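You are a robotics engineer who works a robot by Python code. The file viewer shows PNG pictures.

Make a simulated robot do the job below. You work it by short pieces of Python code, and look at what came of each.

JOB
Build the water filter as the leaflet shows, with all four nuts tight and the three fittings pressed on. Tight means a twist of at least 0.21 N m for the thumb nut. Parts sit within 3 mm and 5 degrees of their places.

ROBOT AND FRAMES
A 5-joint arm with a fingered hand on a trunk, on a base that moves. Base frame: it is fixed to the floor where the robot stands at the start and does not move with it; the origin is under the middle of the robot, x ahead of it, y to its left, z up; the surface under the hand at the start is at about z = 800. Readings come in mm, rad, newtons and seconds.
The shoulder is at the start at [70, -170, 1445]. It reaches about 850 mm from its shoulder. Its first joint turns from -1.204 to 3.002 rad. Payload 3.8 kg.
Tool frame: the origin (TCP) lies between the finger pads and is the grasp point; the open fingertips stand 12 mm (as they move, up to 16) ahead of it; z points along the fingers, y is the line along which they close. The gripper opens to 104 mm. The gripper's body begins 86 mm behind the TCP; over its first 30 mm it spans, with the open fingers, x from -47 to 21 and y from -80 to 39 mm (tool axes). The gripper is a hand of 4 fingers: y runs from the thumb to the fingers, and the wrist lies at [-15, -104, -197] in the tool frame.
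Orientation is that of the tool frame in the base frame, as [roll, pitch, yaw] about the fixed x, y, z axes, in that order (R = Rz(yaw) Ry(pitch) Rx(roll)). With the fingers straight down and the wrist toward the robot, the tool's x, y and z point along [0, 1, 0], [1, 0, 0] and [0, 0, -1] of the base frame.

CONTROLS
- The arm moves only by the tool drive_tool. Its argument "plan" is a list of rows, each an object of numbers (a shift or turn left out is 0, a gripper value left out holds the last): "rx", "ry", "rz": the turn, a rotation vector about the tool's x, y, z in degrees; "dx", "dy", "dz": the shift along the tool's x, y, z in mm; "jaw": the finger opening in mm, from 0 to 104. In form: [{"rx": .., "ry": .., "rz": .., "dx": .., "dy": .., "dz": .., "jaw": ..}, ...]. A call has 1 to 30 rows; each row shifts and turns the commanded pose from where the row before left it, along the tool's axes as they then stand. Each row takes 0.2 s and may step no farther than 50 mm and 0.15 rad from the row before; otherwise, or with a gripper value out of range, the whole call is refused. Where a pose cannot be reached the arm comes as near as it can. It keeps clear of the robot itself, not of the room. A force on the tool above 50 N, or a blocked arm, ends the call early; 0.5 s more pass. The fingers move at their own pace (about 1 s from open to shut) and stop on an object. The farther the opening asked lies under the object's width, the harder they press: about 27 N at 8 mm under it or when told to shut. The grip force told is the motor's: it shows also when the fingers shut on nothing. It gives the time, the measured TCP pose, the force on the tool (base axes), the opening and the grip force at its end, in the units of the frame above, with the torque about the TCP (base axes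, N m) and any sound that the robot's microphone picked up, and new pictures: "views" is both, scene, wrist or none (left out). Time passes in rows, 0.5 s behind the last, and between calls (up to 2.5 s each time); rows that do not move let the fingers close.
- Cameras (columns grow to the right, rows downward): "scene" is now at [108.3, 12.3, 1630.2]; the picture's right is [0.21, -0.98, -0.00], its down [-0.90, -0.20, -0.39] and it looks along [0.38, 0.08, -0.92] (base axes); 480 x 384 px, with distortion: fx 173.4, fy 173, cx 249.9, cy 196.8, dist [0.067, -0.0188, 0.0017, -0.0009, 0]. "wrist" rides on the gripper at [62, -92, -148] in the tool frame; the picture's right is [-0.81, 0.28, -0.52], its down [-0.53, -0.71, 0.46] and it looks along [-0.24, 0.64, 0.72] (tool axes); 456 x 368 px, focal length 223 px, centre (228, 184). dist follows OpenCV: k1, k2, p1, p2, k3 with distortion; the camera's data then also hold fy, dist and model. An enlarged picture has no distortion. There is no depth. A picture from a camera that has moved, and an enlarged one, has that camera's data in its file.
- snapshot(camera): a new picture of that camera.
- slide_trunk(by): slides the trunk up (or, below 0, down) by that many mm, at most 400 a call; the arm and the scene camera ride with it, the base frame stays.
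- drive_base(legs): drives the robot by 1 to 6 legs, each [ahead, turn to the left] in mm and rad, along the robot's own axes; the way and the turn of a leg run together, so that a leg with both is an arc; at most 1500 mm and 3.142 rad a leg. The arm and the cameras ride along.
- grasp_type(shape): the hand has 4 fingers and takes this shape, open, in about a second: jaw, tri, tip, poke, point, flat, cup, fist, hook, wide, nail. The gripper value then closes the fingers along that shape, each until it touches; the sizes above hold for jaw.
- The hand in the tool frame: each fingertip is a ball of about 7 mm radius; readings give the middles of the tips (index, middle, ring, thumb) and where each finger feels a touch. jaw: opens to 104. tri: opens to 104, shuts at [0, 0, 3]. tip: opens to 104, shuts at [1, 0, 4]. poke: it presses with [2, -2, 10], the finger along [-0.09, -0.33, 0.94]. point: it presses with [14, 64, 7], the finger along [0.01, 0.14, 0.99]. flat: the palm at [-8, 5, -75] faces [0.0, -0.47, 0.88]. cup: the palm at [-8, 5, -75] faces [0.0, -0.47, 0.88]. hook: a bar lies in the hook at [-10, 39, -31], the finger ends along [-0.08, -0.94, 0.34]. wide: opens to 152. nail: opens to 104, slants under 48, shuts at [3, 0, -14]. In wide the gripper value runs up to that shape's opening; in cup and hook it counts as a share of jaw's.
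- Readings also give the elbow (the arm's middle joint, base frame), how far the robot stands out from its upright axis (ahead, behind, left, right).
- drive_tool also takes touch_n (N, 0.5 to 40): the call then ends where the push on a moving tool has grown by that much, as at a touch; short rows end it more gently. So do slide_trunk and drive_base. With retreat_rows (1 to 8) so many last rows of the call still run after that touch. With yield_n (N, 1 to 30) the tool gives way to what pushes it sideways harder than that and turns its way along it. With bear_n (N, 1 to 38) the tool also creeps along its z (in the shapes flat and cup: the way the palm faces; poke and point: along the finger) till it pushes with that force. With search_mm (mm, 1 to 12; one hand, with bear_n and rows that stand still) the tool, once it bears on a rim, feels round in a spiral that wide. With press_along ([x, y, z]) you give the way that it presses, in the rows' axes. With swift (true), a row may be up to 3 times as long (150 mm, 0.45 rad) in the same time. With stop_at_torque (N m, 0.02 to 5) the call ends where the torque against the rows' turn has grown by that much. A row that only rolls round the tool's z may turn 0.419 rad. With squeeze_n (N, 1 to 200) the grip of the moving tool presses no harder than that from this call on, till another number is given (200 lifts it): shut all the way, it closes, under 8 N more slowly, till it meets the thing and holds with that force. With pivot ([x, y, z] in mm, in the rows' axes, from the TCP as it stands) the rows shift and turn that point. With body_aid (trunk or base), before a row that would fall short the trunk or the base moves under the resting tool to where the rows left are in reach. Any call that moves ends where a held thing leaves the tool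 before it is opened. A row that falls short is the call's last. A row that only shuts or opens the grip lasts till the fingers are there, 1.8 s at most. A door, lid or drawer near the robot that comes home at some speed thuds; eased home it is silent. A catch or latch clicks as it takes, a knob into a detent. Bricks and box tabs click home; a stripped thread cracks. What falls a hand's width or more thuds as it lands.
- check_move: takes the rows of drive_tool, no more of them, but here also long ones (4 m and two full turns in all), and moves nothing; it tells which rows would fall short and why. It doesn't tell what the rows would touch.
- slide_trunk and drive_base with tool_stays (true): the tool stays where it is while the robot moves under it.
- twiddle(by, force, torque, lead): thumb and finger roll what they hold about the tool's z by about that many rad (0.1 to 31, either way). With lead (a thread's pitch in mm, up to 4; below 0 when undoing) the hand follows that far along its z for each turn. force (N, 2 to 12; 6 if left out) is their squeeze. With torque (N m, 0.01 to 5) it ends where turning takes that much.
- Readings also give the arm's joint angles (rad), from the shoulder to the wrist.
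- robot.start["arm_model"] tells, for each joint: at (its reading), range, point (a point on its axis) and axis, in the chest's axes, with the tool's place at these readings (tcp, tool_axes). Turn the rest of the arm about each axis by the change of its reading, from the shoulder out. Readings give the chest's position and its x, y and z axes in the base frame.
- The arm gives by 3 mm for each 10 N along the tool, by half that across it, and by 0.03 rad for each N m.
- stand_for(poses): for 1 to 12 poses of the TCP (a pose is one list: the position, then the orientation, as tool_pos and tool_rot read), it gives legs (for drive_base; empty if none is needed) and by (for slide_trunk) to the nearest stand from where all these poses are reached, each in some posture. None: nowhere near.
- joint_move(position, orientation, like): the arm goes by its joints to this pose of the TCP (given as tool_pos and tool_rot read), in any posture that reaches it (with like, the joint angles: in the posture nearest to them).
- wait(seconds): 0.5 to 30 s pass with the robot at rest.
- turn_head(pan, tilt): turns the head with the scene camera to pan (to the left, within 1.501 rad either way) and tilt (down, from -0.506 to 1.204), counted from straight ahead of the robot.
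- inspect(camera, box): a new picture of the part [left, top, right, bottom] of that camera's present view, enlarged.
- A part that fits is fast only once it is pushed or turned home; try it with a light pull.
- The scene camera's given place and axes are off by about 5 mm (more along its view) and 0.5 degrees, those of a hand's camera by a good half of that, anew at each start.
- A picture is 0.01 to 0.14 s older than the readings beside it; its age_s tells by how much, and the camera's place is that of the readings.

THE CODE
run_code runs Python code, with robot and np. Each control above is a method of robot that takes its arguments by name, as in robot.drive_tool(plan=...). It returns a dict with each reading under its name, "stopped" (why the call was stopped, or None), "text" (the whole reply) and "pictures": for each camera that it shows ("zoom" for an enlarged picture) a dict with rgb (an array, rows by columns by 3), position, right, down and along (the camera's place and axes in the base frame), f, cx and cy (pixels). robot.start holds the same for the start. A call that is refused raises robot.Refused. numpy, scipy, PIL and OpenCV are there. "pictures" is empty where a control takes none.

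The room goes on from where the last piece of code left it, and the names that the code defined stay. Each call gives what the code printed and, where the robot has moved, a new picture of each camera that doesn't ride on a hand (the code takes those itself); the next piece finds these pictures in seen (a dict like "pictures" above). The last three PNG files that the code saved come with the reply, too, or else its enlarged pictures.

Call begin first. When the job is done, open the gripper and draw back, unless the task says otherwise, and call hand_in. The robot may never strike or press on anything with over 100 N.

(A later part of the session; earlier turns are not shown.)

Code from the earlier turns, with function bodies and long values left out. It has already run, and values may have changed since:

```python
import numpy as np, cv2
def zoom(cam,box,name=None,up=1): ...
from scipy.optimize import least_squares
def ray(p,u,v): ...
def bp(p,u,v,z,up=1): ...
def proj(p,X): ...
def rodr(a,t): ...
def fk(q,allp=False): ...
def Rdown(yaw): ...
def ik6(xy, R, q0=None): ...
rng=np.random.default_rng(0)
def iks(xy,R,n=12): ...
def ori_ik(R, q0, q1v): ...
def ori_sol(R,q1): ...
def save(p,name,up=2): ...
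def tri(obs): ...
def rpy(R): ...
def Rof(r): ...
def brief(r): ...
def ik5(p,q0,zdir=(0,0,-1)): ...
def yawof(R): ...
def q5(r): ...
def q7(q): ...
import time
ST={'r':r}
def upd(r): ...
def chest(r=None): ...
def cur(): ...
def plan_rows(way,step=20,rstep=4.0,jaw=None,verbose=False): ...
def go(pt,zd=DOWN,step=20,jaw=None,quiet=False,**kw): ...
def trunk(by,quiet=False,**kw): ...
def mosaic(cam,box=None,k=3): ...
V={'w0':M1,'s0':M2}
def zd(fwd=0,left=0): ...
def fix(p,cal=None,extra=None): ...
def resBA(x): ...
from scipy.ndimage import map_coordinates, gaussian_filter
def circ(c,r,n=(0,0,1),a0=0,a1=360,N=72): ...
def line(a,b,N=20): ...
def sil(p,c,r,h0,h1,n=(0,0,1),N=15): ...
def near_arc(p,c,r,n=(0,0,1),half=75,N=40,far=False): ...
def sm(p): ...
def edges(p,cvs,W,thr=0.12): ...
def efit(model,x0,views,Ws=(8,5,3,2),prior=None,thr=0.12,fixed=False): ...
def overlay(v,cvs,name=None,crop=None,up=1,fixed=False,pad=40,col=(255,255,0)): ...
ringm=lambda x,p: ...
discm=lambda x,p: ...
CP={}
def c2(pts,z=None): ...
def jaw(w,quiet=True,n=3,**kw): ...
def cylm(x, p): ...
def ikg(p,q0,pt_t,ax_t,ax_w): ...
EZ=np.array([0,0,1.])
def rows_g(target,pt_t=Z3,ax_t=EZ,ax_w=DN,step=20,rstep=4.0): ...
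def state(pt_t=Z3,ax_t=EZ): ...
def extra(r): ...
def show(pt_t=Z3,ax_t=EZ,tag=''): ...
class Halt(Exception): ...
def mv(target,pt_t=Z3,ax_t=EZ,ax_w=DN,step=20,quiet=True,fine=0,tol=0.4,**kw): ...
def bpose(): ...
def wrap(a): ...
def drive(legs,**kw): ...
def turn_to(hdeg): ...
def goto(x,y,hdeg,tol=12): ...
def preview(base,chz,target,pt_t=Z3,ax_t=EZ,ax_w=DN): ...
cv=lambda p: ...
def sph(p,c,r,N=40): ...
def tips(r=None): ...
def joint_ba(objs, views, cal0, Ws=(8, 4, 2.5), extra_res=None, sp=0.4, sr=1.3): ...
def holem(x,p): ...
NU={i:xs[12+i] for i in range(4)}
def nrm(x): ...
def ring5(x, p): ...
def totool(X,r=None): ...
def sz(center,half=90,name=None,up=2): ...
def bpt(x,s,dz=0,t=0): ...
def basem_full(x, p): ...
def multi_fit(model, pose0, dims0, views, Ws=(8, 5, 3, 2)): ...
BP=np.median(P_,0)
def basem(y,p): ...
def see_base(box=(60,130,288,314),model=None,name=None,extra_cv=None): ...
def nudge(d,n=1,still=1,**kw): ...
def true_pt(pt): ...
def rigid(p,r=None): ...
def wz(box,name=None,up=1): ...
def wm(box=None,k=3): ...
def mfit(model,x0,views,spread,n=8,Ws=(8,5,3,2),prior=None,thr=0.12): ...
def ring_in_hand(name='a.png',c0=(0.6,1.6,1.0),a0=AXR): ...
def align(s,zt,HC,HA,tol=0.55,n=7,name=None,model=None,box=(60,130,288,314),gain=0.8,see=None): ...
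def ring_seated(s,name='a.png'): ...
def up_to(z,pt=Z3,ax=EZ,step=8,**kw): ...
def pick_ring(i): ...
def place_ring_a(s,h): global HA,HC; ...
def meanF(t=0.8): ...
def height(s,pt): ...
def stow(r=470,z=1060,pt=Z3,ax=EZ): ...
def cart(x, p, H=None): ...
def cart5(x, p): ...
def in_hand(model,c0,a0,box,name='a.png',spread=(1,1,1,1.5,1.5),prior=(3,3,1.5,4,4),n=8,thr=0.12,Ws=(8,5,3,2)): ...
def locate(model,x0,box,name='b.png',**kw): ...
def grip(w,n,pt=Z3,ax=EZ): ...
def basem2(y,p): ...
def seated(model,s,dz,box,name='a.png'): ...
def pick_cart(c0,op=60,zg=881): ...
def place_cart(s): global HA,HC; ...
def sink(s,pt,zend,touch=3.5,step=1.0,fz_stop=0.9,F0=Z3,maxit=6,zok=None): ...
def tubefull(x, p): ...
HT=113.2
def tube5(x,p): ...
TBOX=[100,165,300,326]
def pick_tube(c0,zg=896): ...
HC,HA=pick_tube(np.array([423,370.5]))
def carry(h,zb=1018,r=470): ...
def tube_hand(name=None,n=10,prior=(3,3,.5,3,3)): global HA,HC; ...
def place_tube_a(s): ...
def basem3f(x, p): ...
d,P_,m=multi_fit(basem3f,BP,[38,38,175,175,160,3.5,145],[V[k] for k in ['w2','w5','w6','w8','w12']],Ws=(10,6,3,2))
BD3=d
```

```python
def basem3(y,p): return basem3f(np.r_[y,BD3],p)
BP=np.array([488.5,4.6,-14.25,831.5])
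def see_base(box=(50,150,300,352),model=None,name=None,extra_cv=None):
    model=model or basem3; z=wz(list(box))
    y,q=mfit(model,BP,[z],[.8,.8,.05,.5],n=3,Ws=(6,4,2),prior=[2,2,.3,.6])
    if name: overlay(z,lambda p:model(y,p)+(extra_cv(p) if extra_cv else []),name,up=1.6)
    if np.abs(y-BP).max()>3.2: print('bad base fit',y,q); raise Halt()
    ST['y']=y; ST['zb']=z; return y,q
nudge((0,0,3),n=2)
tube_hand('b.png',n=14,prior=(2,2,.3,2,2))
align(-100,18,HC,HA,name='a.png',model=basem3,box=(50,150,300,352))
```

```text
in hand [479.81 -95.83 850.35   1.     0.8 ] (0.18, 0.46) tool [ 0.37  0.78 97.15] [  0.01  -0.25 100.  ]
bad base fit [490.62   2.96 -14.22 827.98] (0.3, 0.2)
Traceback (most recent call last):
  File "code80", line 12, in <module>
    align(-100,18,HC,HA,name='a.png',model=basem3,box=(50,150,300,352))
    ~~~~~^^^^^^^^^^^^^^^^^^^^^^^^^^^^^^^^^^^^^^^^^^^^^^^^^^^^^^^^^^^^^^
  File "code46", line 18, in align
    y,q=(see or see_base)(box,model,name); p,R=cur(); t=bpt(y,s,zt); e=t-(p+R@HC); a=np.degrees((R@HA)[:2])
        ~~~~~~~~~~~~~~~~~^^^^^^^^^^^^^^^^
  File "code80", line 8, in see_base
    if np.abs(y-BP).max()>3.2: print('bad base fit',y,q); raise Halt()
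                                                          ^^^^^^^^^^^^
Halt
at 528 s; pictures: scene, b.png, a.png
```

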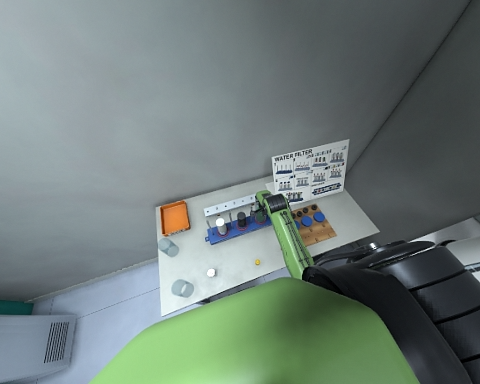

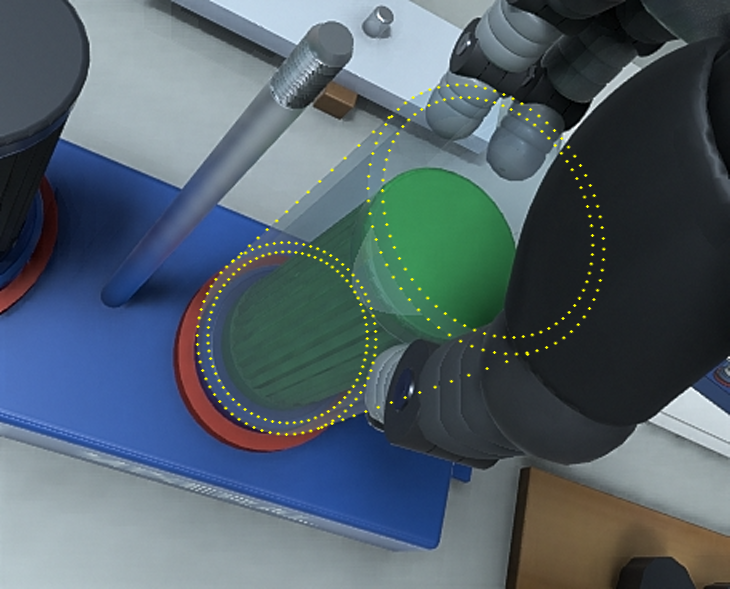

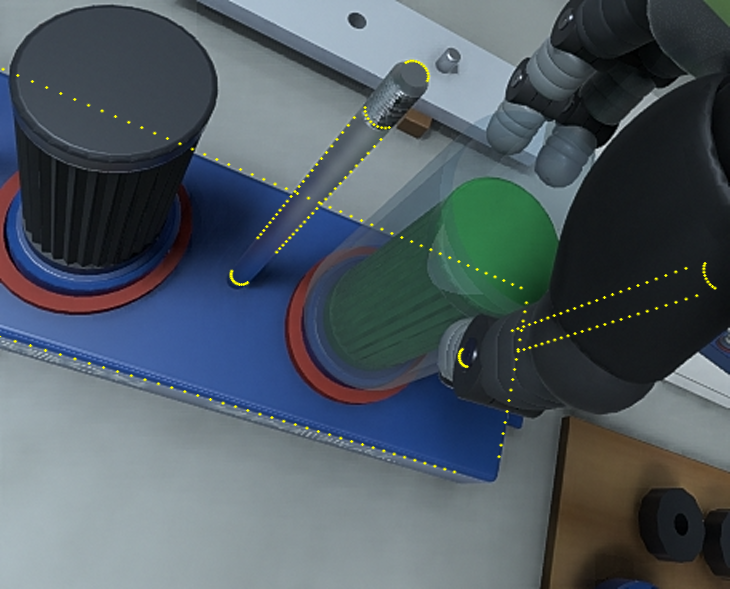

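```python
def grads(v):
    if '_g' not in v:
        S=[gaussian_filter(np.sqrt(v['rgb'][...,k].astype(np.float32)+8),1.0) for k in range(3)]
        G=[np.gradient(s) for s in S]; v['_g']=[sum(g[1]**2 for g in G),sum(g[0]*g[1] for g in G),sum(g[0]**2 for g in G)]
    return v['_g']
def score(p,g,cvs,cap):
    X=np.concatenate([c[0] for c in cvs]);T=np.concatenate([c[1] for c in cvs]); u=proj(p,X);t=proj(p,X+0.1*T)-u;t/=np.linalg.norm(t,axis=1)[:,None]+1e-9
    a,b,c=[map_coordinates(k,[u[:,1],u[:,0]],order=1,mode='constant') for k in g]; nx,ny=t[:,1],-t[:,0]
    gn=np.sqrt(np.maximum(a*nx*nx+2*b*nx*ny+c*ny*ny,0)); gt=np.sqrt(np.maximum(a*ny*ny-2*b*nx*ny+c*nx*nx,0))
    return np.nanmean(np.clip(gn-gt,0,cap)/cap)
def efit2(model,x0,xi,views,prior,Ws=(3,2),thr=0.12,pw=3.0):
    ps=[fix(v) for v in views]
    for v,p in zip(views,ps): p['_sm']=sm(v)
    x=np.array(xi,float)
    for W in Ws:
        E=[edges(p,model(x,p),W,thr) for p in ps]
        raw=lambda y:np.concatenate([(((proj(p,np.concatenate([c[0] for c in model(y,p)]))-e[0])*e[1]).sum(1))[e[2]] for p,e in zip(ps,E)])
        def res(y):
            d=raw(y); return np.r_[np.sign(d)*.5*np.sqrt(np.log1p((d/.5)**2)),pw*.3*(y-x0)/prior]
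        x=least_squares(res,x,max_nfev=15).x
    d=np.abs(raw(x)); return x,(round(float(np.median(d)),2),round(float((d<1).sum()/sum(len(e[2]) for e in E)),2))
def sfit(model,x0,views,sig,N=250,top=3,thr=0.12,Ws=(3,2,2),pw=3.0):
    x0=np.array(x0,float); sig=np.array(sig,float); ps=[fix(v) for v in views]; gs=[grads(v) for v in views]
    f=lambda x:np.mean([score(p,g,model(x,p),thr*3) for p,g in zip(ps,gs)])-0.002*np.sum(((x-x0)/sig)**2)
    C_=[x0]+[x0+rng.normal(size=len(x0))*sig for k in range(N)]; sc=np.array([f(x) for x in C_])
    for rd,sh in ((0,.4),(1,.2)):
        idx=np.argsort(-sc)[:6]; new=[C_[i]+rng.normal(size=len(x0))*sig*sh for i in idx for k in range(N//12)]; C_+=new; sc=np.r_[sc,[f(x) for x in new]]
    out=[]
    for i in np.argsort(-sc)[:top*4:4]:
        x,q=efit2(model,x0,C_[i],views,sig,Ws,thr,pw); out.append((f(x),x,q))
    s,x,q=max(out,key=lambda o:o[0]); return x,(q[0],q[1],round(float(s),2))
def see_base(box=(50,150,300,352),model=None,name=None,extra_cv=None):
    model=model or basem3; z=wz(list(box))
    y,q=sfit(model,BP,[z],[1,1,.15,.5],N=120,top=2)
    if name: overlay(z,lambda p:model(y,p)+(extra_cv(p) if extra_cv else []),name,up=1.6)
    if np.abs(y-BP).max()>3.2: print('bad base fit',y,q); raise Halt()
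    ST['y']=y; ST['zb']=z; return y,q
def in_hand(model,c0,a0,box,name='a.png',sig=(1.5,1.5,.5,1.5,1.5),thr=0.12,N=300,**kw):
    z=wz(box); p,R=cur(); nn=-(R@np.array(a0)); c=p+R@np.array(c0)
    x,q=sfit(model,[*c,nn[0]/nn[2]*100,nn[1]/nn[2]*100],[z],sig,thr=thr,N=N)
    if name: overlay(z,lambda p:model(x,p),name,up=1.6)
    ct=totool(x[:3]); at=-R.T@nrm(x[3:5]/100); print('in hand',x,q,'tool',ct,at*100); ST['z']=z; return ct,at
def tube_hand(name=None,**kw):
    global HC,HA
    HC,HA=in_hand(tube5,HC,HA,TBOX,name,thr=.06,N=500)
t=time.time()
for k in range(2): print(see_base(name='a.png'),time.time()-t); tube_hand('b.png')
```

```text
(array([487.74,   4.17, -14.18, 831.71]), (0.14, 0.27, 0.27)) 4.556870698928833
in hand [479.73 -95.78 850.49   0.99   0.77] (0.19, 0.47, 0.54) tool [ 0.41  0.69 97.01] [  0.04  -0.25 100.  ]
(array([487.75,   4.18, -14.17, 831.68]), (0.15, 0.26, 0.27)) 14.213602542877197
in hand [479.73 -95.78 850.44   1.02   0.77] (0.18, 0.44, 0.54) tool [ 0.42  0.7  97.06] [  0.03  -0.28 100.  ]
at 528 s; pictures: a.png, b.png
```

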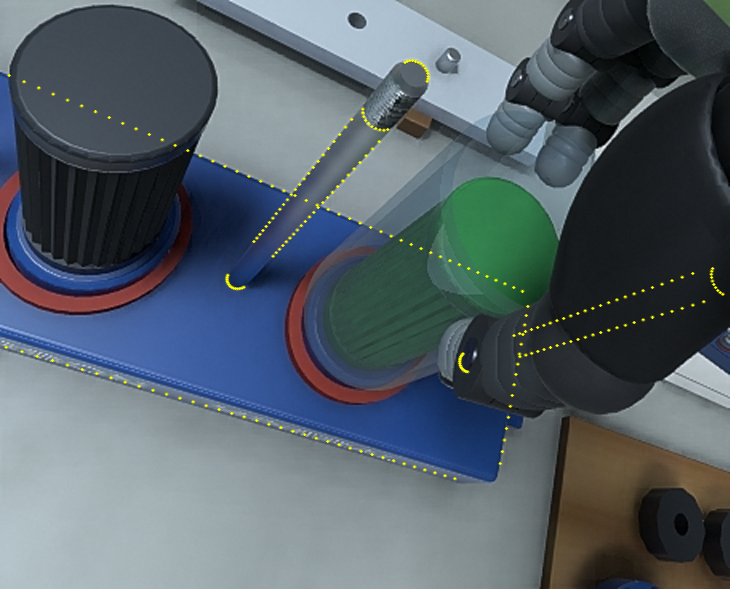

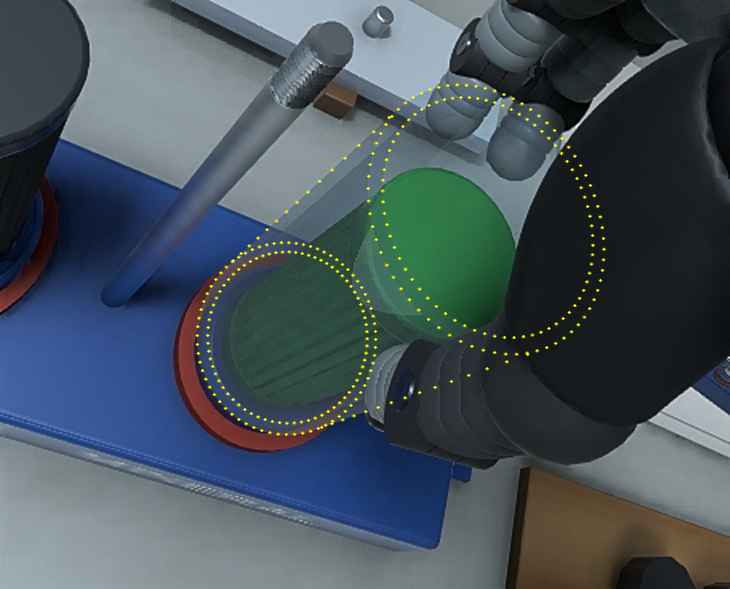

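```python
align(-100,18,HC,HA,model=basem3,box=(50,150,300,352))
res=sink(-100,HC,3.5,zok=7.5,touch=4); print(res); show(HC,HA)
tube_hand('a.png'); y,q=see_base(); p,R=cur(); print('rel',p+R@HC-bpt(y,-100))
```

```text
base [487.74   4.18 -14.18 831.71] (0.14, 0.26, 0.27) err [-1.44  0.4  -0.73] tilt [-0.59 -0.44]
  base [488.8    5.13 -14.24 831.7 ] (0.16, 0.26, 0.27) err [-0.51  0.26 -0.54] tilt [-0.59 -0.44]
  base [488.54   3.68 -14.23 831.68] (0.13, 0.24, 0.26) err [ 0.43 -0.08 -1.25] tilt [-0.53 -0.45]
  at [ 0.81 -1.15  6.34] F [-0.02 -0.05  0.87] M [ 0.02 -0.05 -0.01] stopped True
seated
 pt [479.8 -96.1 837.8] tilt(x,y) [-0.53 -0.45] yaw -12.2 F [-0.5, -0.7, 0.9] M [0.02, -0.05, -0.01] open 46.6 grip 12.4 chest z 1463.5 q [-0.03  0.07  1.73 -1.06  0.1 ]  ['mean force: [-0.02, -0.05, 0.87]', 'touch: [[8.6, 26.0, 3.7], [-8.1, 24.9, 4.0], -, [-0.3, -28.7, 3.2]]']
in hand [480.37 -95.44 838.1    0.26   0.13] (0.22, 0.45, 0.54) tool [ 1.17  1.09 96.79] [  0.82   0.24 100.  ]
rel [ 0.07 -0.13  5.74]
at 534 s; pictures: scene, a.png
```

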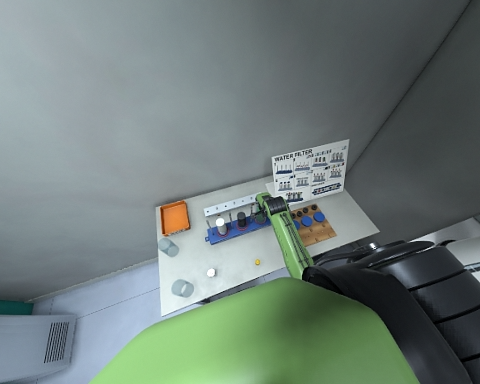

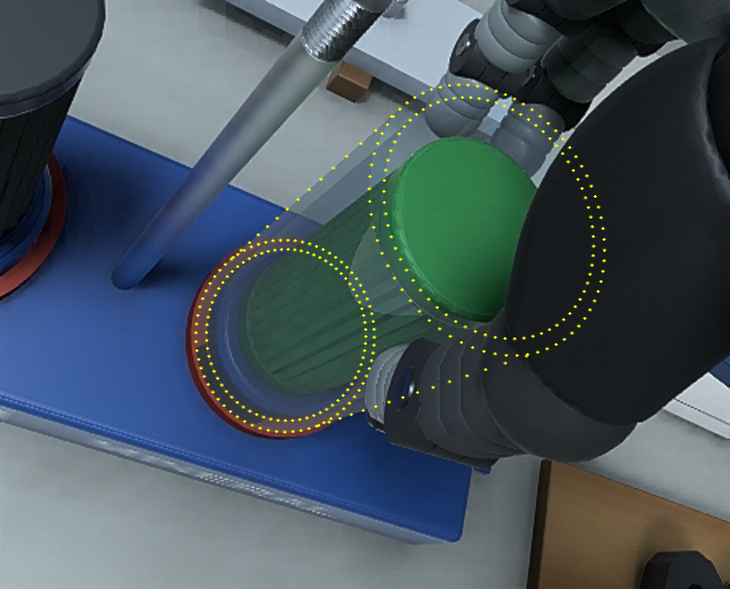

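```python
def locate(model,x0,box,name='b.png',sig=(2,2,.5,.3,.3),thr=.12,N=250,**kw):
    z=wz(box); x,q=sfit(model,x0,[z],sig,thr=thr,N=N); print('located',x,q)
    if name: overlay(z,lambda p:model(x,p),name,up=1.3)
    return x,q
def pick_tube(c0,zg=896):
    mv([*c0,1000]); mv([*c0,945],quiet=False)
    x,q=locate(tube5,[*c0,800.5,0,0],[100,180,290,333],thr=.06); assert q[1]>.45 and np.linalg.norm(x[:2]-c0)<6
    c=x[:2]-(cur()[1]@np.array([0,.5,0]))[:2]
    mv([*c,928],step=5)
    r=mv([*c,zg],step=4,touch_n=2.5,quiet=False); assert not r['stopped']
    grip(42,12); jaw(42); z0=cur()[0][2]
    up_to(935,step=5); show()
    return in_hand(tube5,[0,.5,z0-800.5],EZ,TBOX,thr=.06,sig=(2,2,1,2,2),N=600)
jaw(76); up_to(1000,step=6,touch_n=5); up_to(1050); stow(r=480,z=1060); turn_to(42)
HC,HA=pick_tube(np.array([517.8,356]))
```

```text
pt [518.2 355.8 944.3] tilt(x,y) [-0.13  0.11] yaw 38.2 F [-0.1, -1.0, -0.3] M [-0.01, 0.03, 0.02] open 77.4 grip 0.1 chest z 1463.5 q [ 0.03  0.04  1.71 -1.09  0.08]  
located [519.11 355.46 799.09   0.09   0.15] (0.14, 0.74, 0.8)
 pt [520.  354.4 896.6] tilt(x,y) [0.16 0.13] yaw 38.7 F [0.8, -0.8, -0.3] M [-0.01, 0.01, 0.01] open 77.4 grip 0.1 chest z 1463.5 q [ 0.03  0.04  1.53 -0.92  0.07]  
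grip pt [519.4 355.9 895. ] tilt(x,y) [0.2  0.08] yaw 38.6 F [-0.2, -0.4, -0.5] M [0.01, -0.01, -0.02] open 47.3 grip 12.1 chest z 1463.5 q [ 0.03  0.04  1.53 -0.91  0.07]  ['mean force: [-0.15, -0.03, 0.11]', 'touch: [[6.7, 26.5, 3.8], [-7.0, 23.8, 4.2], -, [-0.6, -28.9, 3.7]]']
 pt [519.4 355.2 935.8] tilt(x,y) [0.13 0.17] yaw 38.2 F [-0.3, -0.5, -1.5] M [0.0, 0.0, 0.01] open 47.2 grip 12.8 chest z 1463.5 q [ 0.02  0.04  1.68 -1.05  0.07]  ['touch: [[7.6, 26.6, 3.8], [-6.7, 25.0, 3.7], -, [-0.2, -29.1, 2.1]]']
in hand [519.35 356.41 841.26   0.41  -0.76] (0.14, 0.62, 0.56) tool [ 0.88  0.37 94.54] [  0.74  -0.21 100.  ]
at 555 s; pictures: scene, b.png, a.png
```

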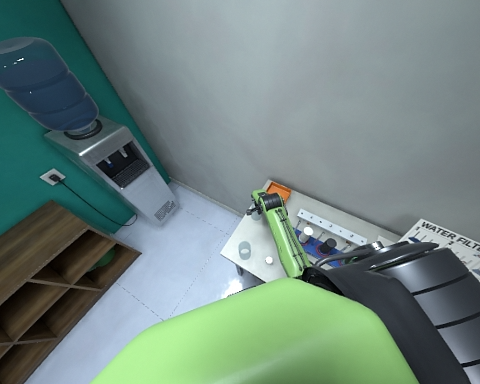

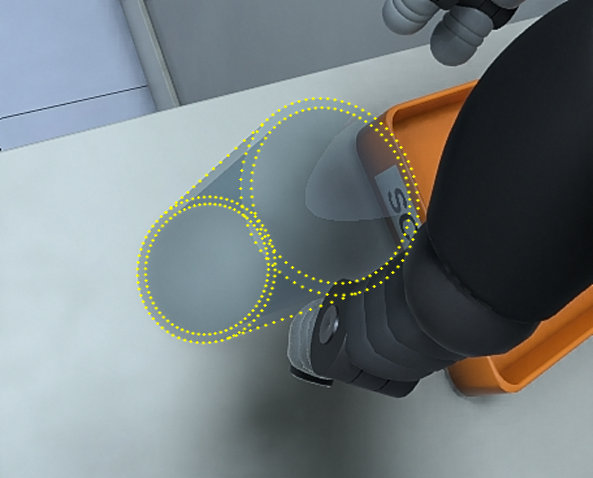

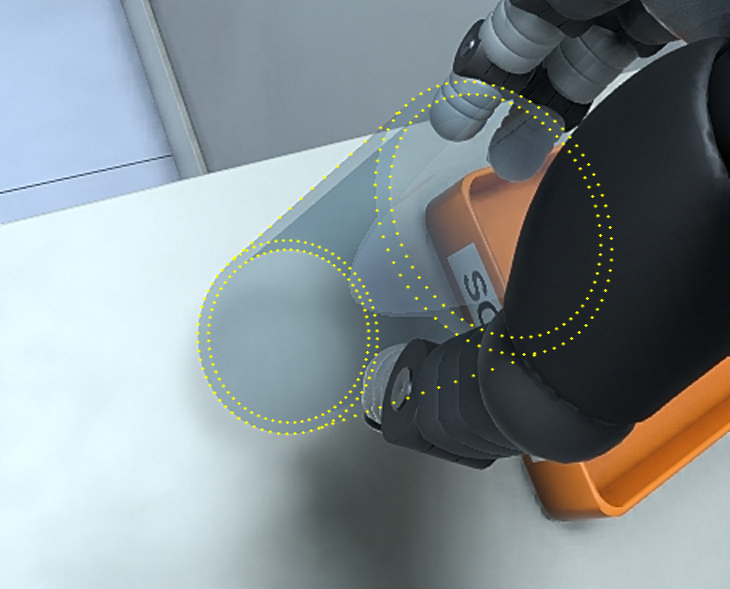

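```python
def place_tube_a(s):
    mv(bpt(BP,s,187),HC,HA,step=12); mv(bpt(BP,s,128),HC,HA,step=6,quiet=False)
    tube_hand(); mv(bpt(BP,s,120),HC,HA,step=4); align(s,119,HC,HA,model=basem3,box=(20,170,265,368),tol=1.0,n=4)
    r=mv(bpt(BP,s,60),HC,HA,step=4,touch_n=3,quiet=False); assert not r['stopped']
    r=mv(bpt(BP,s,25),HC,HA,step=4,touch_n=3,quiet=False); assert not r['stopped']
    tube_hand(); mv(bpt(BP,s,20),HC,HA,step=3,touch_n=3); tube_hand('b.png')
    return align(s,18,HC,HA,name='a.png',model=basem3,box=(50,150,300,352))
carry(2); place_tube_a(0)
```

```text
pt [487.9   4.4 957.9] tilt(x,y) [-0.09 -0.09] yaw -0.0 F [-0.2, 0.5, -0.7] M [-0.02, 0.02, 0.01] open 46.7 grip 11.6 chest z 1463.5 q [-0.03  0.04  2.17 -1.49  0.06]  ['touch: [[6.8, 26.3, 4.2], [-7.0, 24.5, 4.4], -, [-0.5, -28.9, 3.2]]']
in hand [488.16   5.41 957.65   0.21  -0.29] (0.15, 0.6, 0.62) tool [ 1.86  0.6  94.73] [ 1.19 -0.27 99.99]
  base [488.31   4.49 -14.23 831.21] (0.17, 0.49, 0.57) err [-0.04  0.28 -0.74] tilt [-0.12  0.17]
 pt [489.4   5.1 891.8] tilt(x,y) [0.45 0.  ] yaw 0.9 F [-0.1, -0.4, -0.6] M [0.0, 0.03, -0.04] open 47.4 grip 12.2 chest z 1463.5 q [-0.1   0.04  1.99 -1.23  0.04]  ['touch: [[6.7, 26.4, 3.9], [-8.7, 25.3, 3.4], -, [-0.2, -28.3, 2.6]]']
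 pt [489.    3.8 856.4] tilt(x,y) [ 0.11 -0.17] yaw 0.9 F [0.1, 0.3, -0.6] M [-0.04, 0.01, 0.01] open 47.4 grip 12.2 chest z 1463.5 q [-0.11  0.04  1.88 -1.12  0.04]  ['touch: [[6.9, 26.1, 4.2], [-7.4, 25.1, 3.0], -, [0.1, -28.4, 3.4]]']
in hand [488.73   1.68 856.8   -0.16   2.2 ] (0.24, 0.39, 0.57) tool [-0.22  0.27 94.31] [ -0.7   -0.33 100.  ]
in hand [487.13   5.17 851.76   0.84   0.12] (0.3, 0.36, 0.6) tool [-0.1  -0.14 93.94] [ -0.72  -0.48 100.  ]
  base [487.88   4.79 -14.13 831.06] (0.34, 0.34, 0.36) err [ 0.75 -0.39 -2.7 ] tilt [-0.48 -0.07]
  base [488.02   4.77 -14.25 831.48] (0.31, 0.29, 0.37) err [-0.6  -0.7  -0.28] tilt [-0.37 -0.07]
  base [489.23   4.43 -14.1  831.5 ] (0.23, 0.29, 0.36) err [ 0.81  0.35 -2.45] tilt [-0.24 -0.13]
  base [488.79   5.13 -14.34 832.04] (0.39, 0.31, 0.37) err [-0.54 -0.33  1.38] tilt [-0.3   0.05]
  base [487.99   4.51 -14.31 831.45] (0.34, 0.3, 0.36) err [-0.64  0.74  0.39] tilt [-0.24 -0.07]
  base [489.68   3.76 -14.19 831.58] (0.21, 0.32, 0.38) err [ 1.36 -0.21 -0.28] tilt [-0.37 -0.07]
  base [488.04   5.53 -14.25 831.66] (0.48, 0.34, 0.37) err [-0.88  0.16  0.7 ] tilt [-0.37 -0.07]
at 577 s; pictures: scene, b.png, a.png
```

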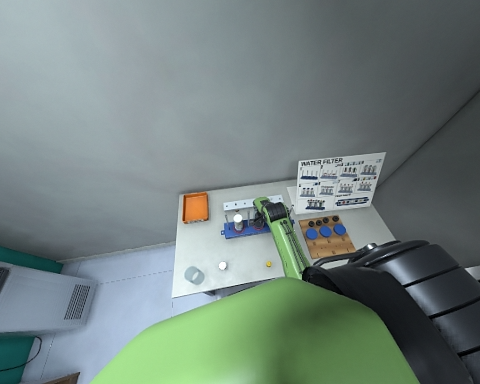

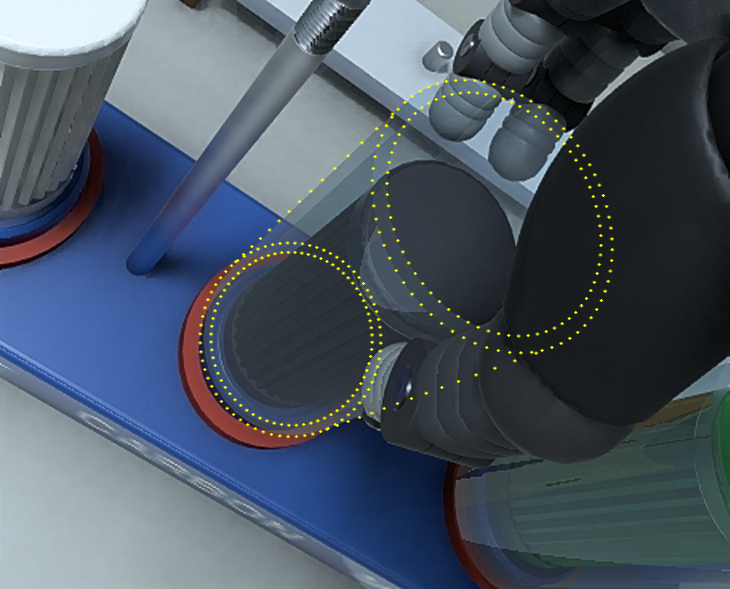

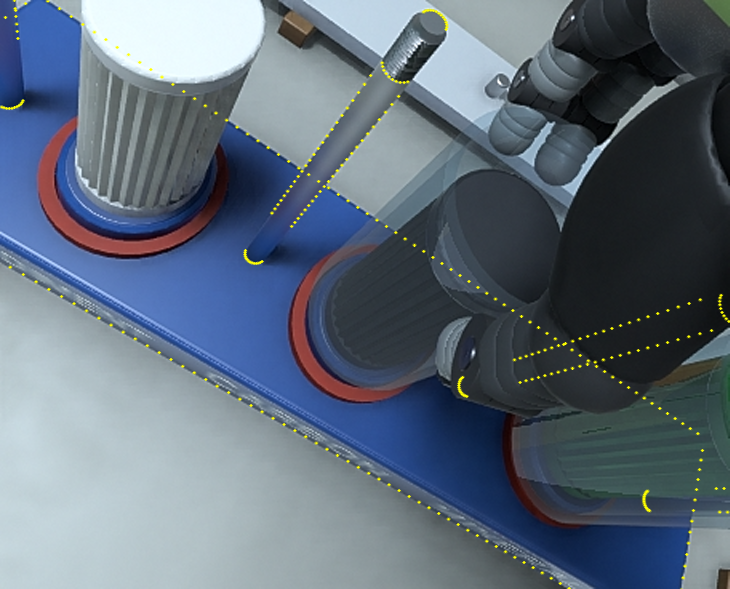

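```python
nudge((-.4,0,0))
res=sink(0,HC,3.5,zok=7.5,touch=4); print(res); show(HC,HA)
tube_hand('a.png'); y,q=see_base(); p,R=cur(); rel=p+R@HC-bpt(y,0); print('rel',rel)
```

```text
at [-0.37  1.34  4.66] F [ 0.11 -0.15  0.1 ] M [-0.03 -0.05  0.01] stopped False
  at [0.33 0.55 5.06] F [ 0.17 -0.93  2.59] M [-0.02  0.   -0.06] stopped False
contact
 pt [488.8   5.2 836.6] tilt(x,y) [-0.24  0.05] yaw -0.6 F [0.1, -1.6, 2.2] M [-0.02, 0.0, -0.06] open 47.2 grip 12.3 chest z 1464.1 q [-0.11  0.04  1.8  -1.05  0.07]  ['mean force: [0.17, -0.93, 2.59]', 'touch: [[7.4, 25.9, 3.9], [-7.3, 24.7, 3.1], -, [0.2, -29.7, 3.6]]']
in hand [489.57   4.85 836.48   0.09  -0.02] (0.16, 0.49, 0.57) tool [-0.39  0.61 94.02] [ -0.78  -0.15 100.  ]
rel [0.04 0.06 5.31]
at 583 s; pictures: scene, a.png
```

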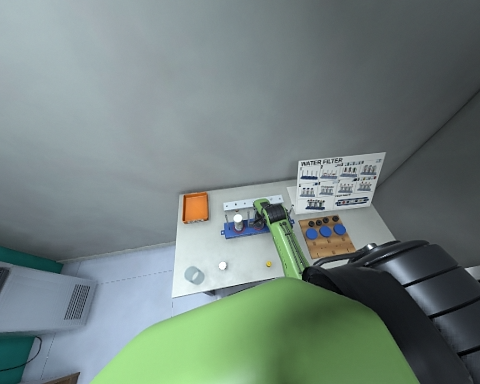

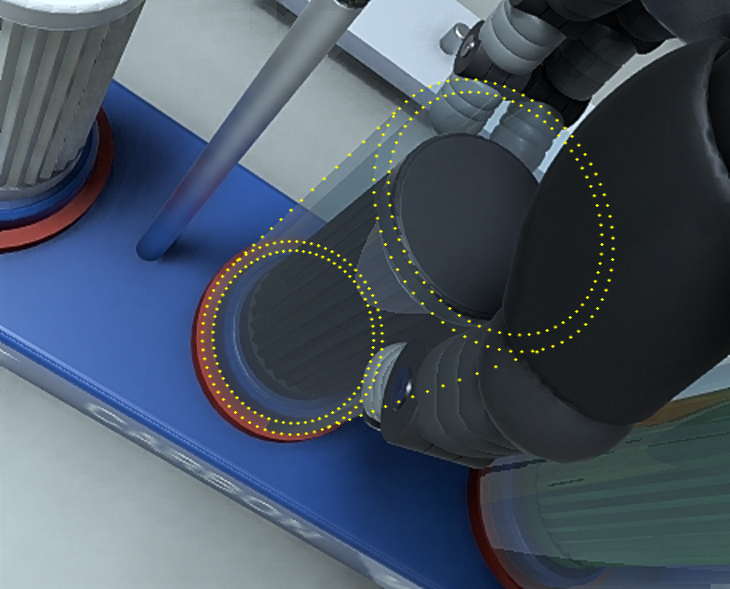

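```python
jaw(76); up_to(1000,step=6,touch_n=5); up_to(1050); stow(r=430,z=1060); goto(-60,260,41)
print(preview([*bpose()[:2],np.degrees(bpose()[2])],1463,[325,332,896]))
HC,HA=pick_tube(np.array([325.3,331.9]))
```

```text
base [-60.4 261.4] 38.9 [-59.3, 261.8, 0.678]
rel [ 344. -187. -567.] yaw 34.6 q [-0.42  0.09  1.92 -0.86  0.14] e 0.0 elbow [  33.   79. 1143.]
 pt [327.3 333.3 944.8] tilt(x,y) [0.09 0.34] yaw 33.8 F [0.2, 0.3, -0.5] M [-0.01, 0.01, 0.01] open 76.1 grip 0.0 chest z 1463.3 q [-0.43  0.11  2.1  -1.02  0.17]  
located [327.16 331.67 800.14   0.19   0.14] (0.1, 0.79, 0.79)
 pt [326.9 331.9 897.2] tilt(x,y) [-0.1  -0.21] yaw 34.6 F [-0.1, 0.4, 0.3] M [0.01, -0.02, 0.01] open 76.1 grip 0.0 chest z 1463.3 q [-0.42  0.09  1.93 -0.87  0.14]  
grip pt [326.6 331.6 896.9] tilt(x,y) [-0.1  -0.21] yaw 34.6 F [0.3, 0.0, 0.3] M [-0.02, 0.01, -0.01] open 47.9 grip 12.2 chest z 1463.3 q [-0.42  0.09  1.93 -0.87  0.14]  ['mean force: [0.1, -0.11, 0.05]', 'touch: [[6.9, 24.9, 4.1], [-7.1, 25.2, 2.4], -, [-1.6, -29.2, 2.4]]']
 pt [325.5 331.5 935.1] tilt(x,y) [-0.04  0.11] yaw 33.8 F [1.4, -0.9, -0.6] M [0.01, 0.01, 0.0] open 47.9 grip 11.8 chest z 1463.3 q [-0.44  0.11  2.07 -0.99  0.17]  ['touch: [[7.3, 24.6, 4.5], [-6.1, 25.7, 4.1], -, [-1.3, -29.0, 2.6]]']
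in hand [326.9  331.73 838.12  -0.51  -0.01] (0.14, 0.57, 0.58) tool [-0.78  1.23 96.98] [ -0.47   0.37 100.  ]
at 611 s; pictures: scene, b.png, a.png
```

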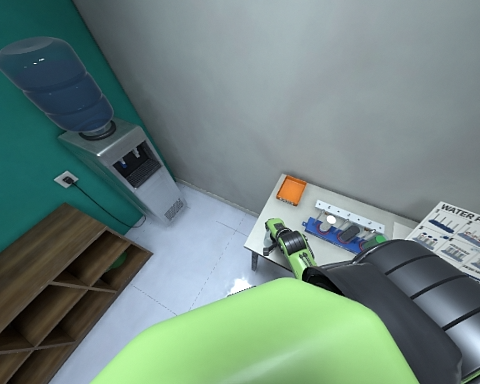

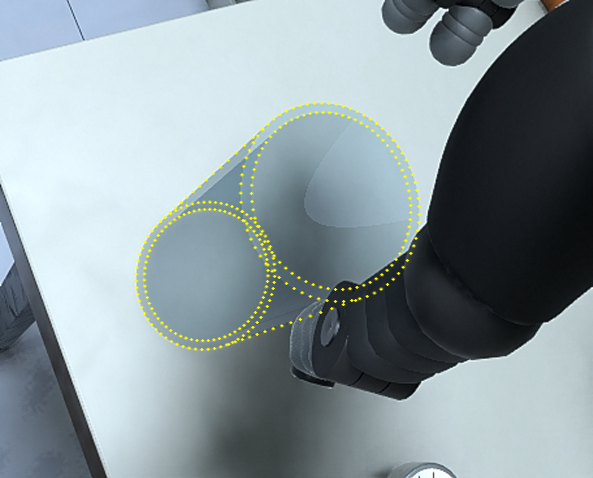

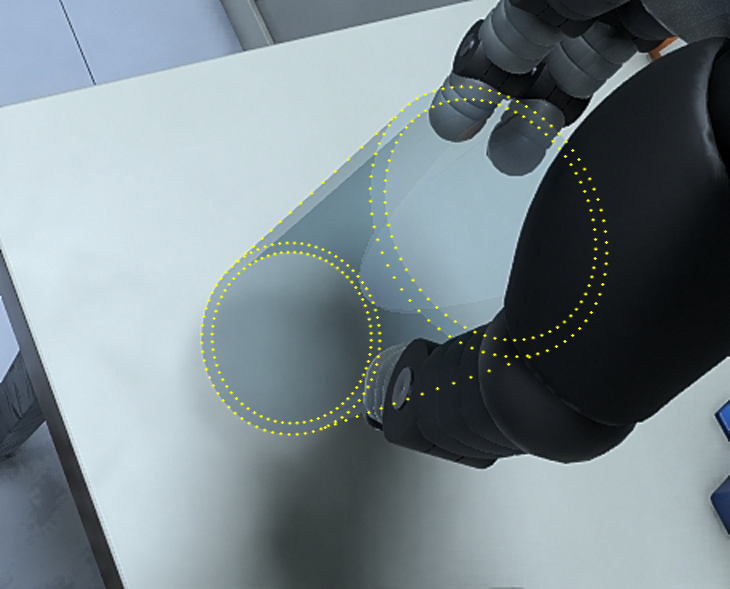

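```python
def align(s,zt,HC,HA,tol=0.65,n=6,name=None,model=None,box=(50,150,300,352),gain=0.65,see=None):
    ST['pt'],ST['ax']=HC,HA
    for it in range(n):
        y,q=(see or see_base)(box,model,name); p,R=cur(); t=bpt(y,s,zt); e=t-(p+R@HC); a=np.degrees((R@HA)[:2])
        print(f'  base {y} {q} err {e} tilt {a}')
        if np.linalg.norm(e[:2])<tol and abs(e[2])<2.0: break
        if it<n-1: nudge(e*gain*[1,1,abs(e[2])>1.5],n=max(1,int(np.linalg.norm(e)/2)))
    return y,e
up_to(880,HC,HA,step=10); c,Rc=chest(); t=c+Rc@np.array([400,-180,0]); mv([*t[:2],930],HC,HA,step=12)
carry(2,r=500); place_tube_a(100)
```

```text
pt [499.7 102.1 959.3] tilt(x,y) [0.12 0.01] yaw -3.7 F [-0.2, 0.7, -1.5] M [-0.03, 0.01, 0.03] open 47.8 grip 11.8 chest z 1463.2 q [ 0.25  0.07  1.82 -1.44  0.12]  ['touch: [[7.2, 26.0, 4.7], [-7.6, 25.9, 4.2], -, [-0.5, -29.1, 2.9]]']
in hand [499.51 102.07 959.11   0.11   0.19] (0.1, 0.56, 0.62) tool [-0.86  1.1  97.19] [ -0.69   0.06 100.  ]
  base [488.87   4.03 -14.28 832.23] (0.22, 0.38, 0.43) err [ 1.05 -1.52 -2.18] tilt [-0.24 -0.1 ]
  base [488.46   3.55 -14.18 831.86] (0.39, 0.34, 0.43) err [-0.12  0.33  0.54] tilt [ 0.05 -0.23]
 pt [497.7 103.9 893.2] tilt(x,y) [-0.12  0.01] yaw -3.0 F [0.0, 0.4, -0.1] M [0.02, 0.02, 0.03] open 47.8 grip 11.8 chest z 1463.2 q [ 0.19  0.06  1.66 -1.21  0.12]  ['touch: [[6.9, 25.9, 3.4], [-6.2, 25.6, 4.0], -, [-1.4, -28.8, 2.9]]']
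 pt [497.9 105.8 854.4] tilt(x,y) [-0.22  0.24] yaw -2.9 F [-0.2, -0.4, -0.5] M [-0.02, 0.01, 0.02] open 47.8 grip 11.6 chest z 1463.2 q [ 0.18  0.06  1.55 -1.09  0.11]  ['touch: [[6.7, 25.8, 3.9], [-6.6, 25.5, 3.8], -, [-1.1, -28.0, 2.4]]']
in hand [497.06 105.69 854.88   1.08  -0.69] (0.34, 0.44, 0.56) tool [-0.98  0.3  96.71] [ -0.46  -0.66 100.  ]
in hand [498.2  103.98 851.52  -0.39   0.11] (0.28, 0.46, 0.54) tool [-1.15  0.59 96.79] [ -0.6   -0.47 100.  ]
  base [487.54   4.81 -14.19 831.84] (0.33, 0.24, 0.33) err [-1.21  0.38 -1.68] tilt [ 0.22 -0.07]
  base [488.04   4.52 -14.2  831.53] (0.3, 0.25, 0.33) err [-0.3   0.2  -0.19] tilt [ 0.22 -0.07]
at 633 s; pictures: scene, b.png, a.png
```

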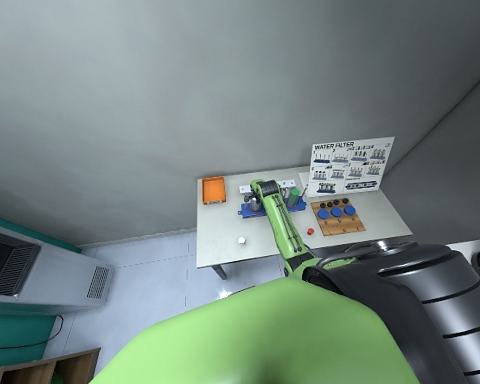

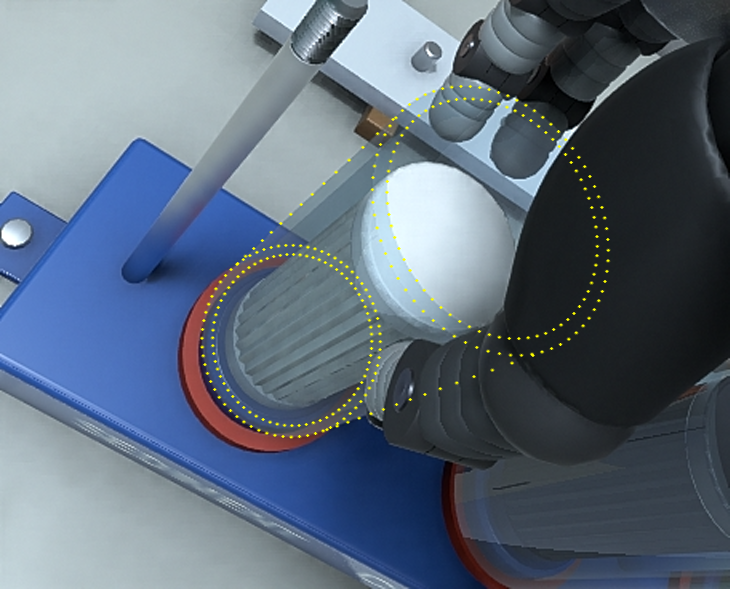

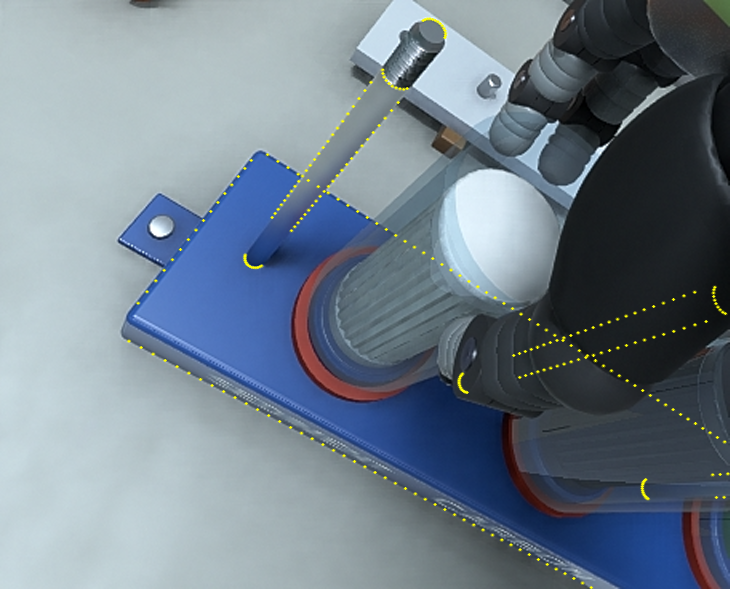

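```python
res=sink(100,HC,3.5,zok=7.5,touch=4); print(res); show(HC,HA)
tube_hand(); y,q=see_base(); p,R=cur(); rel=p+R@HC-bpt(y,100); print('rel',rel)
if rel[2]<7.2:
    jaw(76); up_to(1000,step=6,touch_n=5); up_to(1045)
    turn_to(-8); mv([400,0,1040]); mv([385,-55,990],ax_w=zd(12,0),quiet=False)
    V['w15']=wm([0,30,300,330]); z=V['w15']
    y,q=sfit(basem3,BP,[z],[1,1,.15,.5],N=120); print(y,q); TT={}
    for s in (100,0,-100):
        x,q2=sfit(tube5,[*bpt(y,s,5.8),0,0],[z],[.7,.7,.7,.7,.7],thr=.06); print('seated rel',x[:3]-bpt(y,s),x[3:],q2); TT[s]=x
    overlay(z,lambda p:sum([tube5(x,p) for x in TT.values()],[]),'a.png')
```

```text
at [-1.79  0.13  5.62] F [ 0.47 -0.04  0.77] M [-0.04  0.   -0.02] stopped False
  at [-0.29 -0.47  5.22] F [ 0.61 -0.91  3.58] M [-0.03  0.03 -0.01] stopped False
contact
 pt [497.7 103.7 836.7] tilt(x,y) [ 0.34 -0.07] yaw -2.0 F [0.4, -0.5, 3.8] M [-0.03, 0.03, -0.01] open 47.7 grip 11.7 chest z 1463.2 q [ 0.17  0.05  1.49 -1.    0.1 ]  ['mean force: [0.61, -0.91, 3.58]', 'touch: [[6.3, 26.1, 4.3], [-6.7, 25.7, 4.0], -, [-1.1, -28.8, 3.6]]']
in hand [497.79 103.13 837.18  -0.7    0.78] (0.2, 0.51, 0.54) tool [-1.7   0.72 96.32] [-1.26 -0.33 99.99]
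rel [-0.41 -0.47  6.08]
 pt [384.6 -55.  988.9] tilt(x,y) [11.54  0.4 ] yaw -25.9 F [-0.5, -0.8, 0.3] M [0.01, -0.01, 0.04] open 76.0 grip 0.0 chest z 1463.4 q [-0.12  0.27  1.9  -0.98  0.48]  
[488.08   3.77 -14.54 831.44] (0.16, 0.53, 0.58)
seated rel [0.47 0.85 5.09] [ 0.31 -0.07] (0.12, 0.41, 0.48)
seated rel [0.84 0.47 4.73] [ 0.43 -0.22] (0.12, 0.65, 0.71)
seated rel [ 1.07 -0.37  4.56] [ 0.14 -0.05] (0.18, 0.47, 0.66)
at 650 s; pictures: scene, a.png
```

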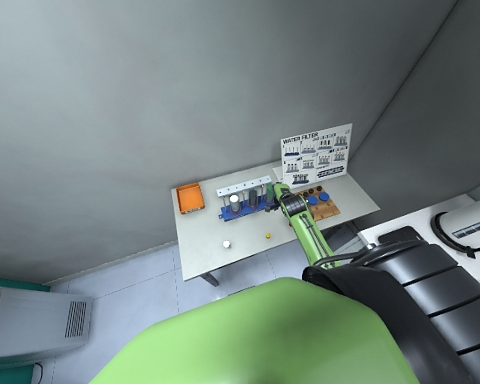

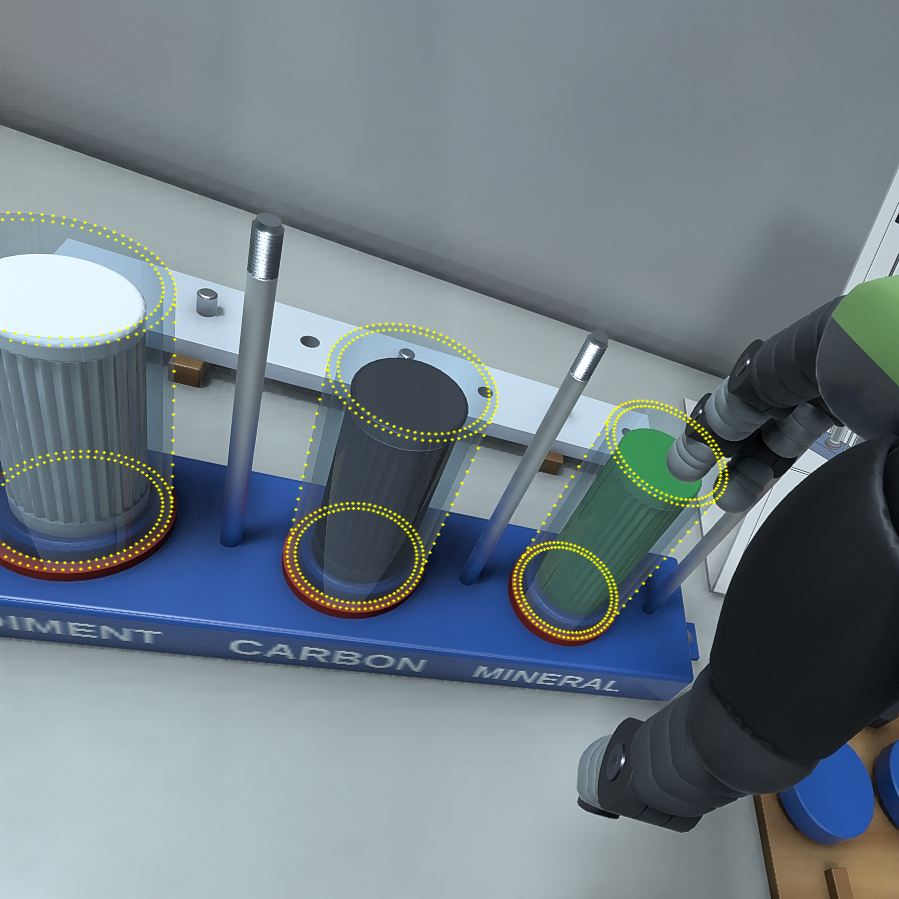

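```python
mv([400,-30,1050]); stow(r=430,z=1060); goto(10,170,-15)
def clear(i,yaw,op=67,others=()):
    c=CP[i][:2]; R=Rdown(yaw); h=op/2+7; T=[c+(R@np.array(t))[:2] for t in [(8.5,h+2,0),(-9,h+2,0),(0,-h-1,0)]]
    ob=[(NU[k][:2],15.3) for k in range(4)]+[(CP[k][:2],29) for k in others]
    return min(np.linalg.norm(t-o)-r-8.5 for t in T for o,r in ob)
for i,o in [(2,(1,)),(1,(0,)),(0,())]: print(i,[(y,round(clear(i,y,others=o),1)) for y in range(-85,-25,5)])
b=bpose()
for i in (2,1,0):
    for h in (-30,-15,0,10):
        for cz in (1330,1260):
            s=preview([b[0],b[1],h],cz,[*CP[i][:2],825])
            if ' e 0.0' in s: print(i,h,cz,s)
```

```text
base [  9.2 168.9] -14.93 [12.7, 170.6, -0.261]
2 [(-85, np.float64(-3.3)), (-80, np.float64(-1.6)), (-75, np.float64(0.7)), (-70, np.float64(3.3)), (-65, np.float64(6.3)), (-60, np.float64(9.5)), (-55, np.float64(11.8)), (-50, np.float64(8.2)), (-45, np.float64(4.8)), (-40, np.float64(1.7)), (-35, np.float64(-1.0)), (-30, np.float64(-3.1))]
1 [(-85, np.float64(-3.2)), (-80, np.float64(-1.5)), (-75, np.float64(0.7)), (-70, np.float64(3.4)), (-65, np.float64(6.4)), (-60, np.float64(7.1)), (-55, np.float64(4.4)), (-50, np.float64(2.3)), (-45, np.float64(0.9)), (-40, np.float64(0.4)), (-35, np.float64(0.8)), (-30, np.float64(2.0))]
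0 [(-85, np.float64(18.4)), (-80, np.float64(16.1)), (-75, np.float64(12.3)), (-70, np.float64(8.5)), (-65, np.float64(4.9)), (-60, np.float64(1.3)), (-55, np.float64(-2.1)), (-50, np.float64(-5.0)), (-45, np.float64(-7.4)), (-40, np.float64(-8.8)), (-35, np.float64(-9.0)), (-30, np.float64(-8.0))]
2 -30 1330 rel [ 586. -307. -505.] yaw -53.8 q [ 0.32  0.25  1.33 -1.05  0.41] e 0.0 elbow [  55. -152. 1027.]
2 -30 1260 rel [ 586. -307. -435.] yaw -56.6 q [ 0.34  0.28  1.54 -1.3   0.45] e 0.0 elbow [  57. -163.  963.]
2 -15 1330 rel [ 486. -449. -505.] yaw -69.7 q [ 0.11  0.53  1.47 -1.2   1.  ] e 0.0 elbow [  47. -195. 1043.]
2 -15 1260 rel [ 486. -449. -435.] yaw -79.5 q [ 0.16  0.58  1.64 -1.51  1.11] e 0.0 elbow [  58. -212.  985.]
2 10 1330 rel [ 251. -612. -505.] yaw -36.9 q [-0.98  1.34  1.51 -0.4   2.02] e 0.0 elbow [ 117. -319. 1262.]
1 -30 1330 rel [ 555. -240. -505.] yaw -43.8 q [ 0.2   0.16  1.53 -1.1   0.26] e 0.0 elbow [  41. -107. 1007.]
1 -30 1260 rel [ 555. -240. -435.] yaw -45.6 q [ 0.24  0.18  1.73 -1.34  0.29] e 0.0 elbow [  48. -118.  942.]
1 -15 1330 rel [ 474. -375. -505.] yaw -55.3 q [-0.    0.45  1.66 -1.19  0.81] e 0.0 elbow [  23. -164. 1025.]
1 -15 1260 rel [ 474. -375. -435.] yaw -62.9 q [ 0.05  0.5   1.85 -1.48  0.92] e 0.0 elbow [  34. -181.  964.]
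1 0 1330 rel [ 361. -485. -505.] yaw -98.1 q [-0.08  0.64  1.63 -1.65  1.73] e 0.0 elbow [  87. -203. 1056.]
1 10 1330 rel [ 271. -540. -505.] yaw -32.0 q [-0.93  1.28  1.72 -0.58  1.87] e 0.0 elbow [ 104. -316. 1248.]
0 -30 1330 rel [ 524. -172. -505.] yaw -33.0 q [ 0.11  0.04  1.66 -1.12  0.06] e 0.0 elbow [ 35. -56. 996.]
0 -30 1260 rel [ 524. -172. -435.] yaw -33.4 q [ 0.15  0.04  1.86 -1.36  0.07] e 0.0 elbow [ 47. -64. 929.]
0 -15 1330 rel [ 462. -302. -505.] yaw -41.2 q [-0.07  0.34  1.8  -1.16  0.58] e 0.0 elbow [  11. -123. 1008.]
0 -15 1260 rel [ 462. -302. -435.] yaw -46.2 q [-0.02  0.38  2.   -1.44  0.66] e 0.0 elbow [  22. -139.  944.]
0 0 1330 rel [ 368. -411. -505.] yaw -53.6 q [-0.31  0.64  1.89 -1.26  1.24] e 0.0 elbow [  23. -203. 1062.]
0 0 1260 rel [ 368. -411. -435.] yaw -75.7 q [-0.18  0.65  2.04 -1.75  1.48] e 0.0 elbow [  60. -207.  990.]
at 660 s; pictures: scene
```

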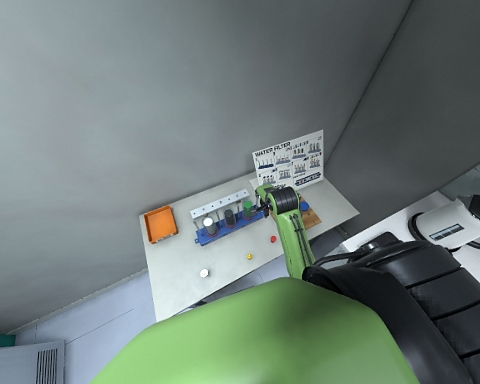

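```python
jaw(67); turn_to(-29)
def trunk_to(z,**kw):
    return trunk(z-chest()[0][2],True,**kw)
trunk_to(1480); mv([*CP[2][:2],975],quiet=False); trunk(-100,True); show()
V['w16']=wm([60,120,290,330],4); save(V['w16'],'a.png',1)
```

```text
pt [ 365.  -390.6  976.2] tilt(x,y) [ 0.02 -0.03] yaw -54.8 F [-0.5, -0.2, 0.5] M [0.01, 0.01, -0.04] open 67.6 grip 0.1 chest z 1480.3 q [ 0.3   0.28  1.35 -1.07  0.45]  
 pt [ 363.8 -390.8  877.2] tilt(x,y) [0.11 0.04] yaw -54.8 F [0.6, 0.4, -0.8] M [0.04, -0.01, -0.01] open 67.6 grip 0.0 chest z 1379.9 q [ 0.3   0.28  1.35 -1.07  0.45]
at 668 s; pictures: scene, a.png
```

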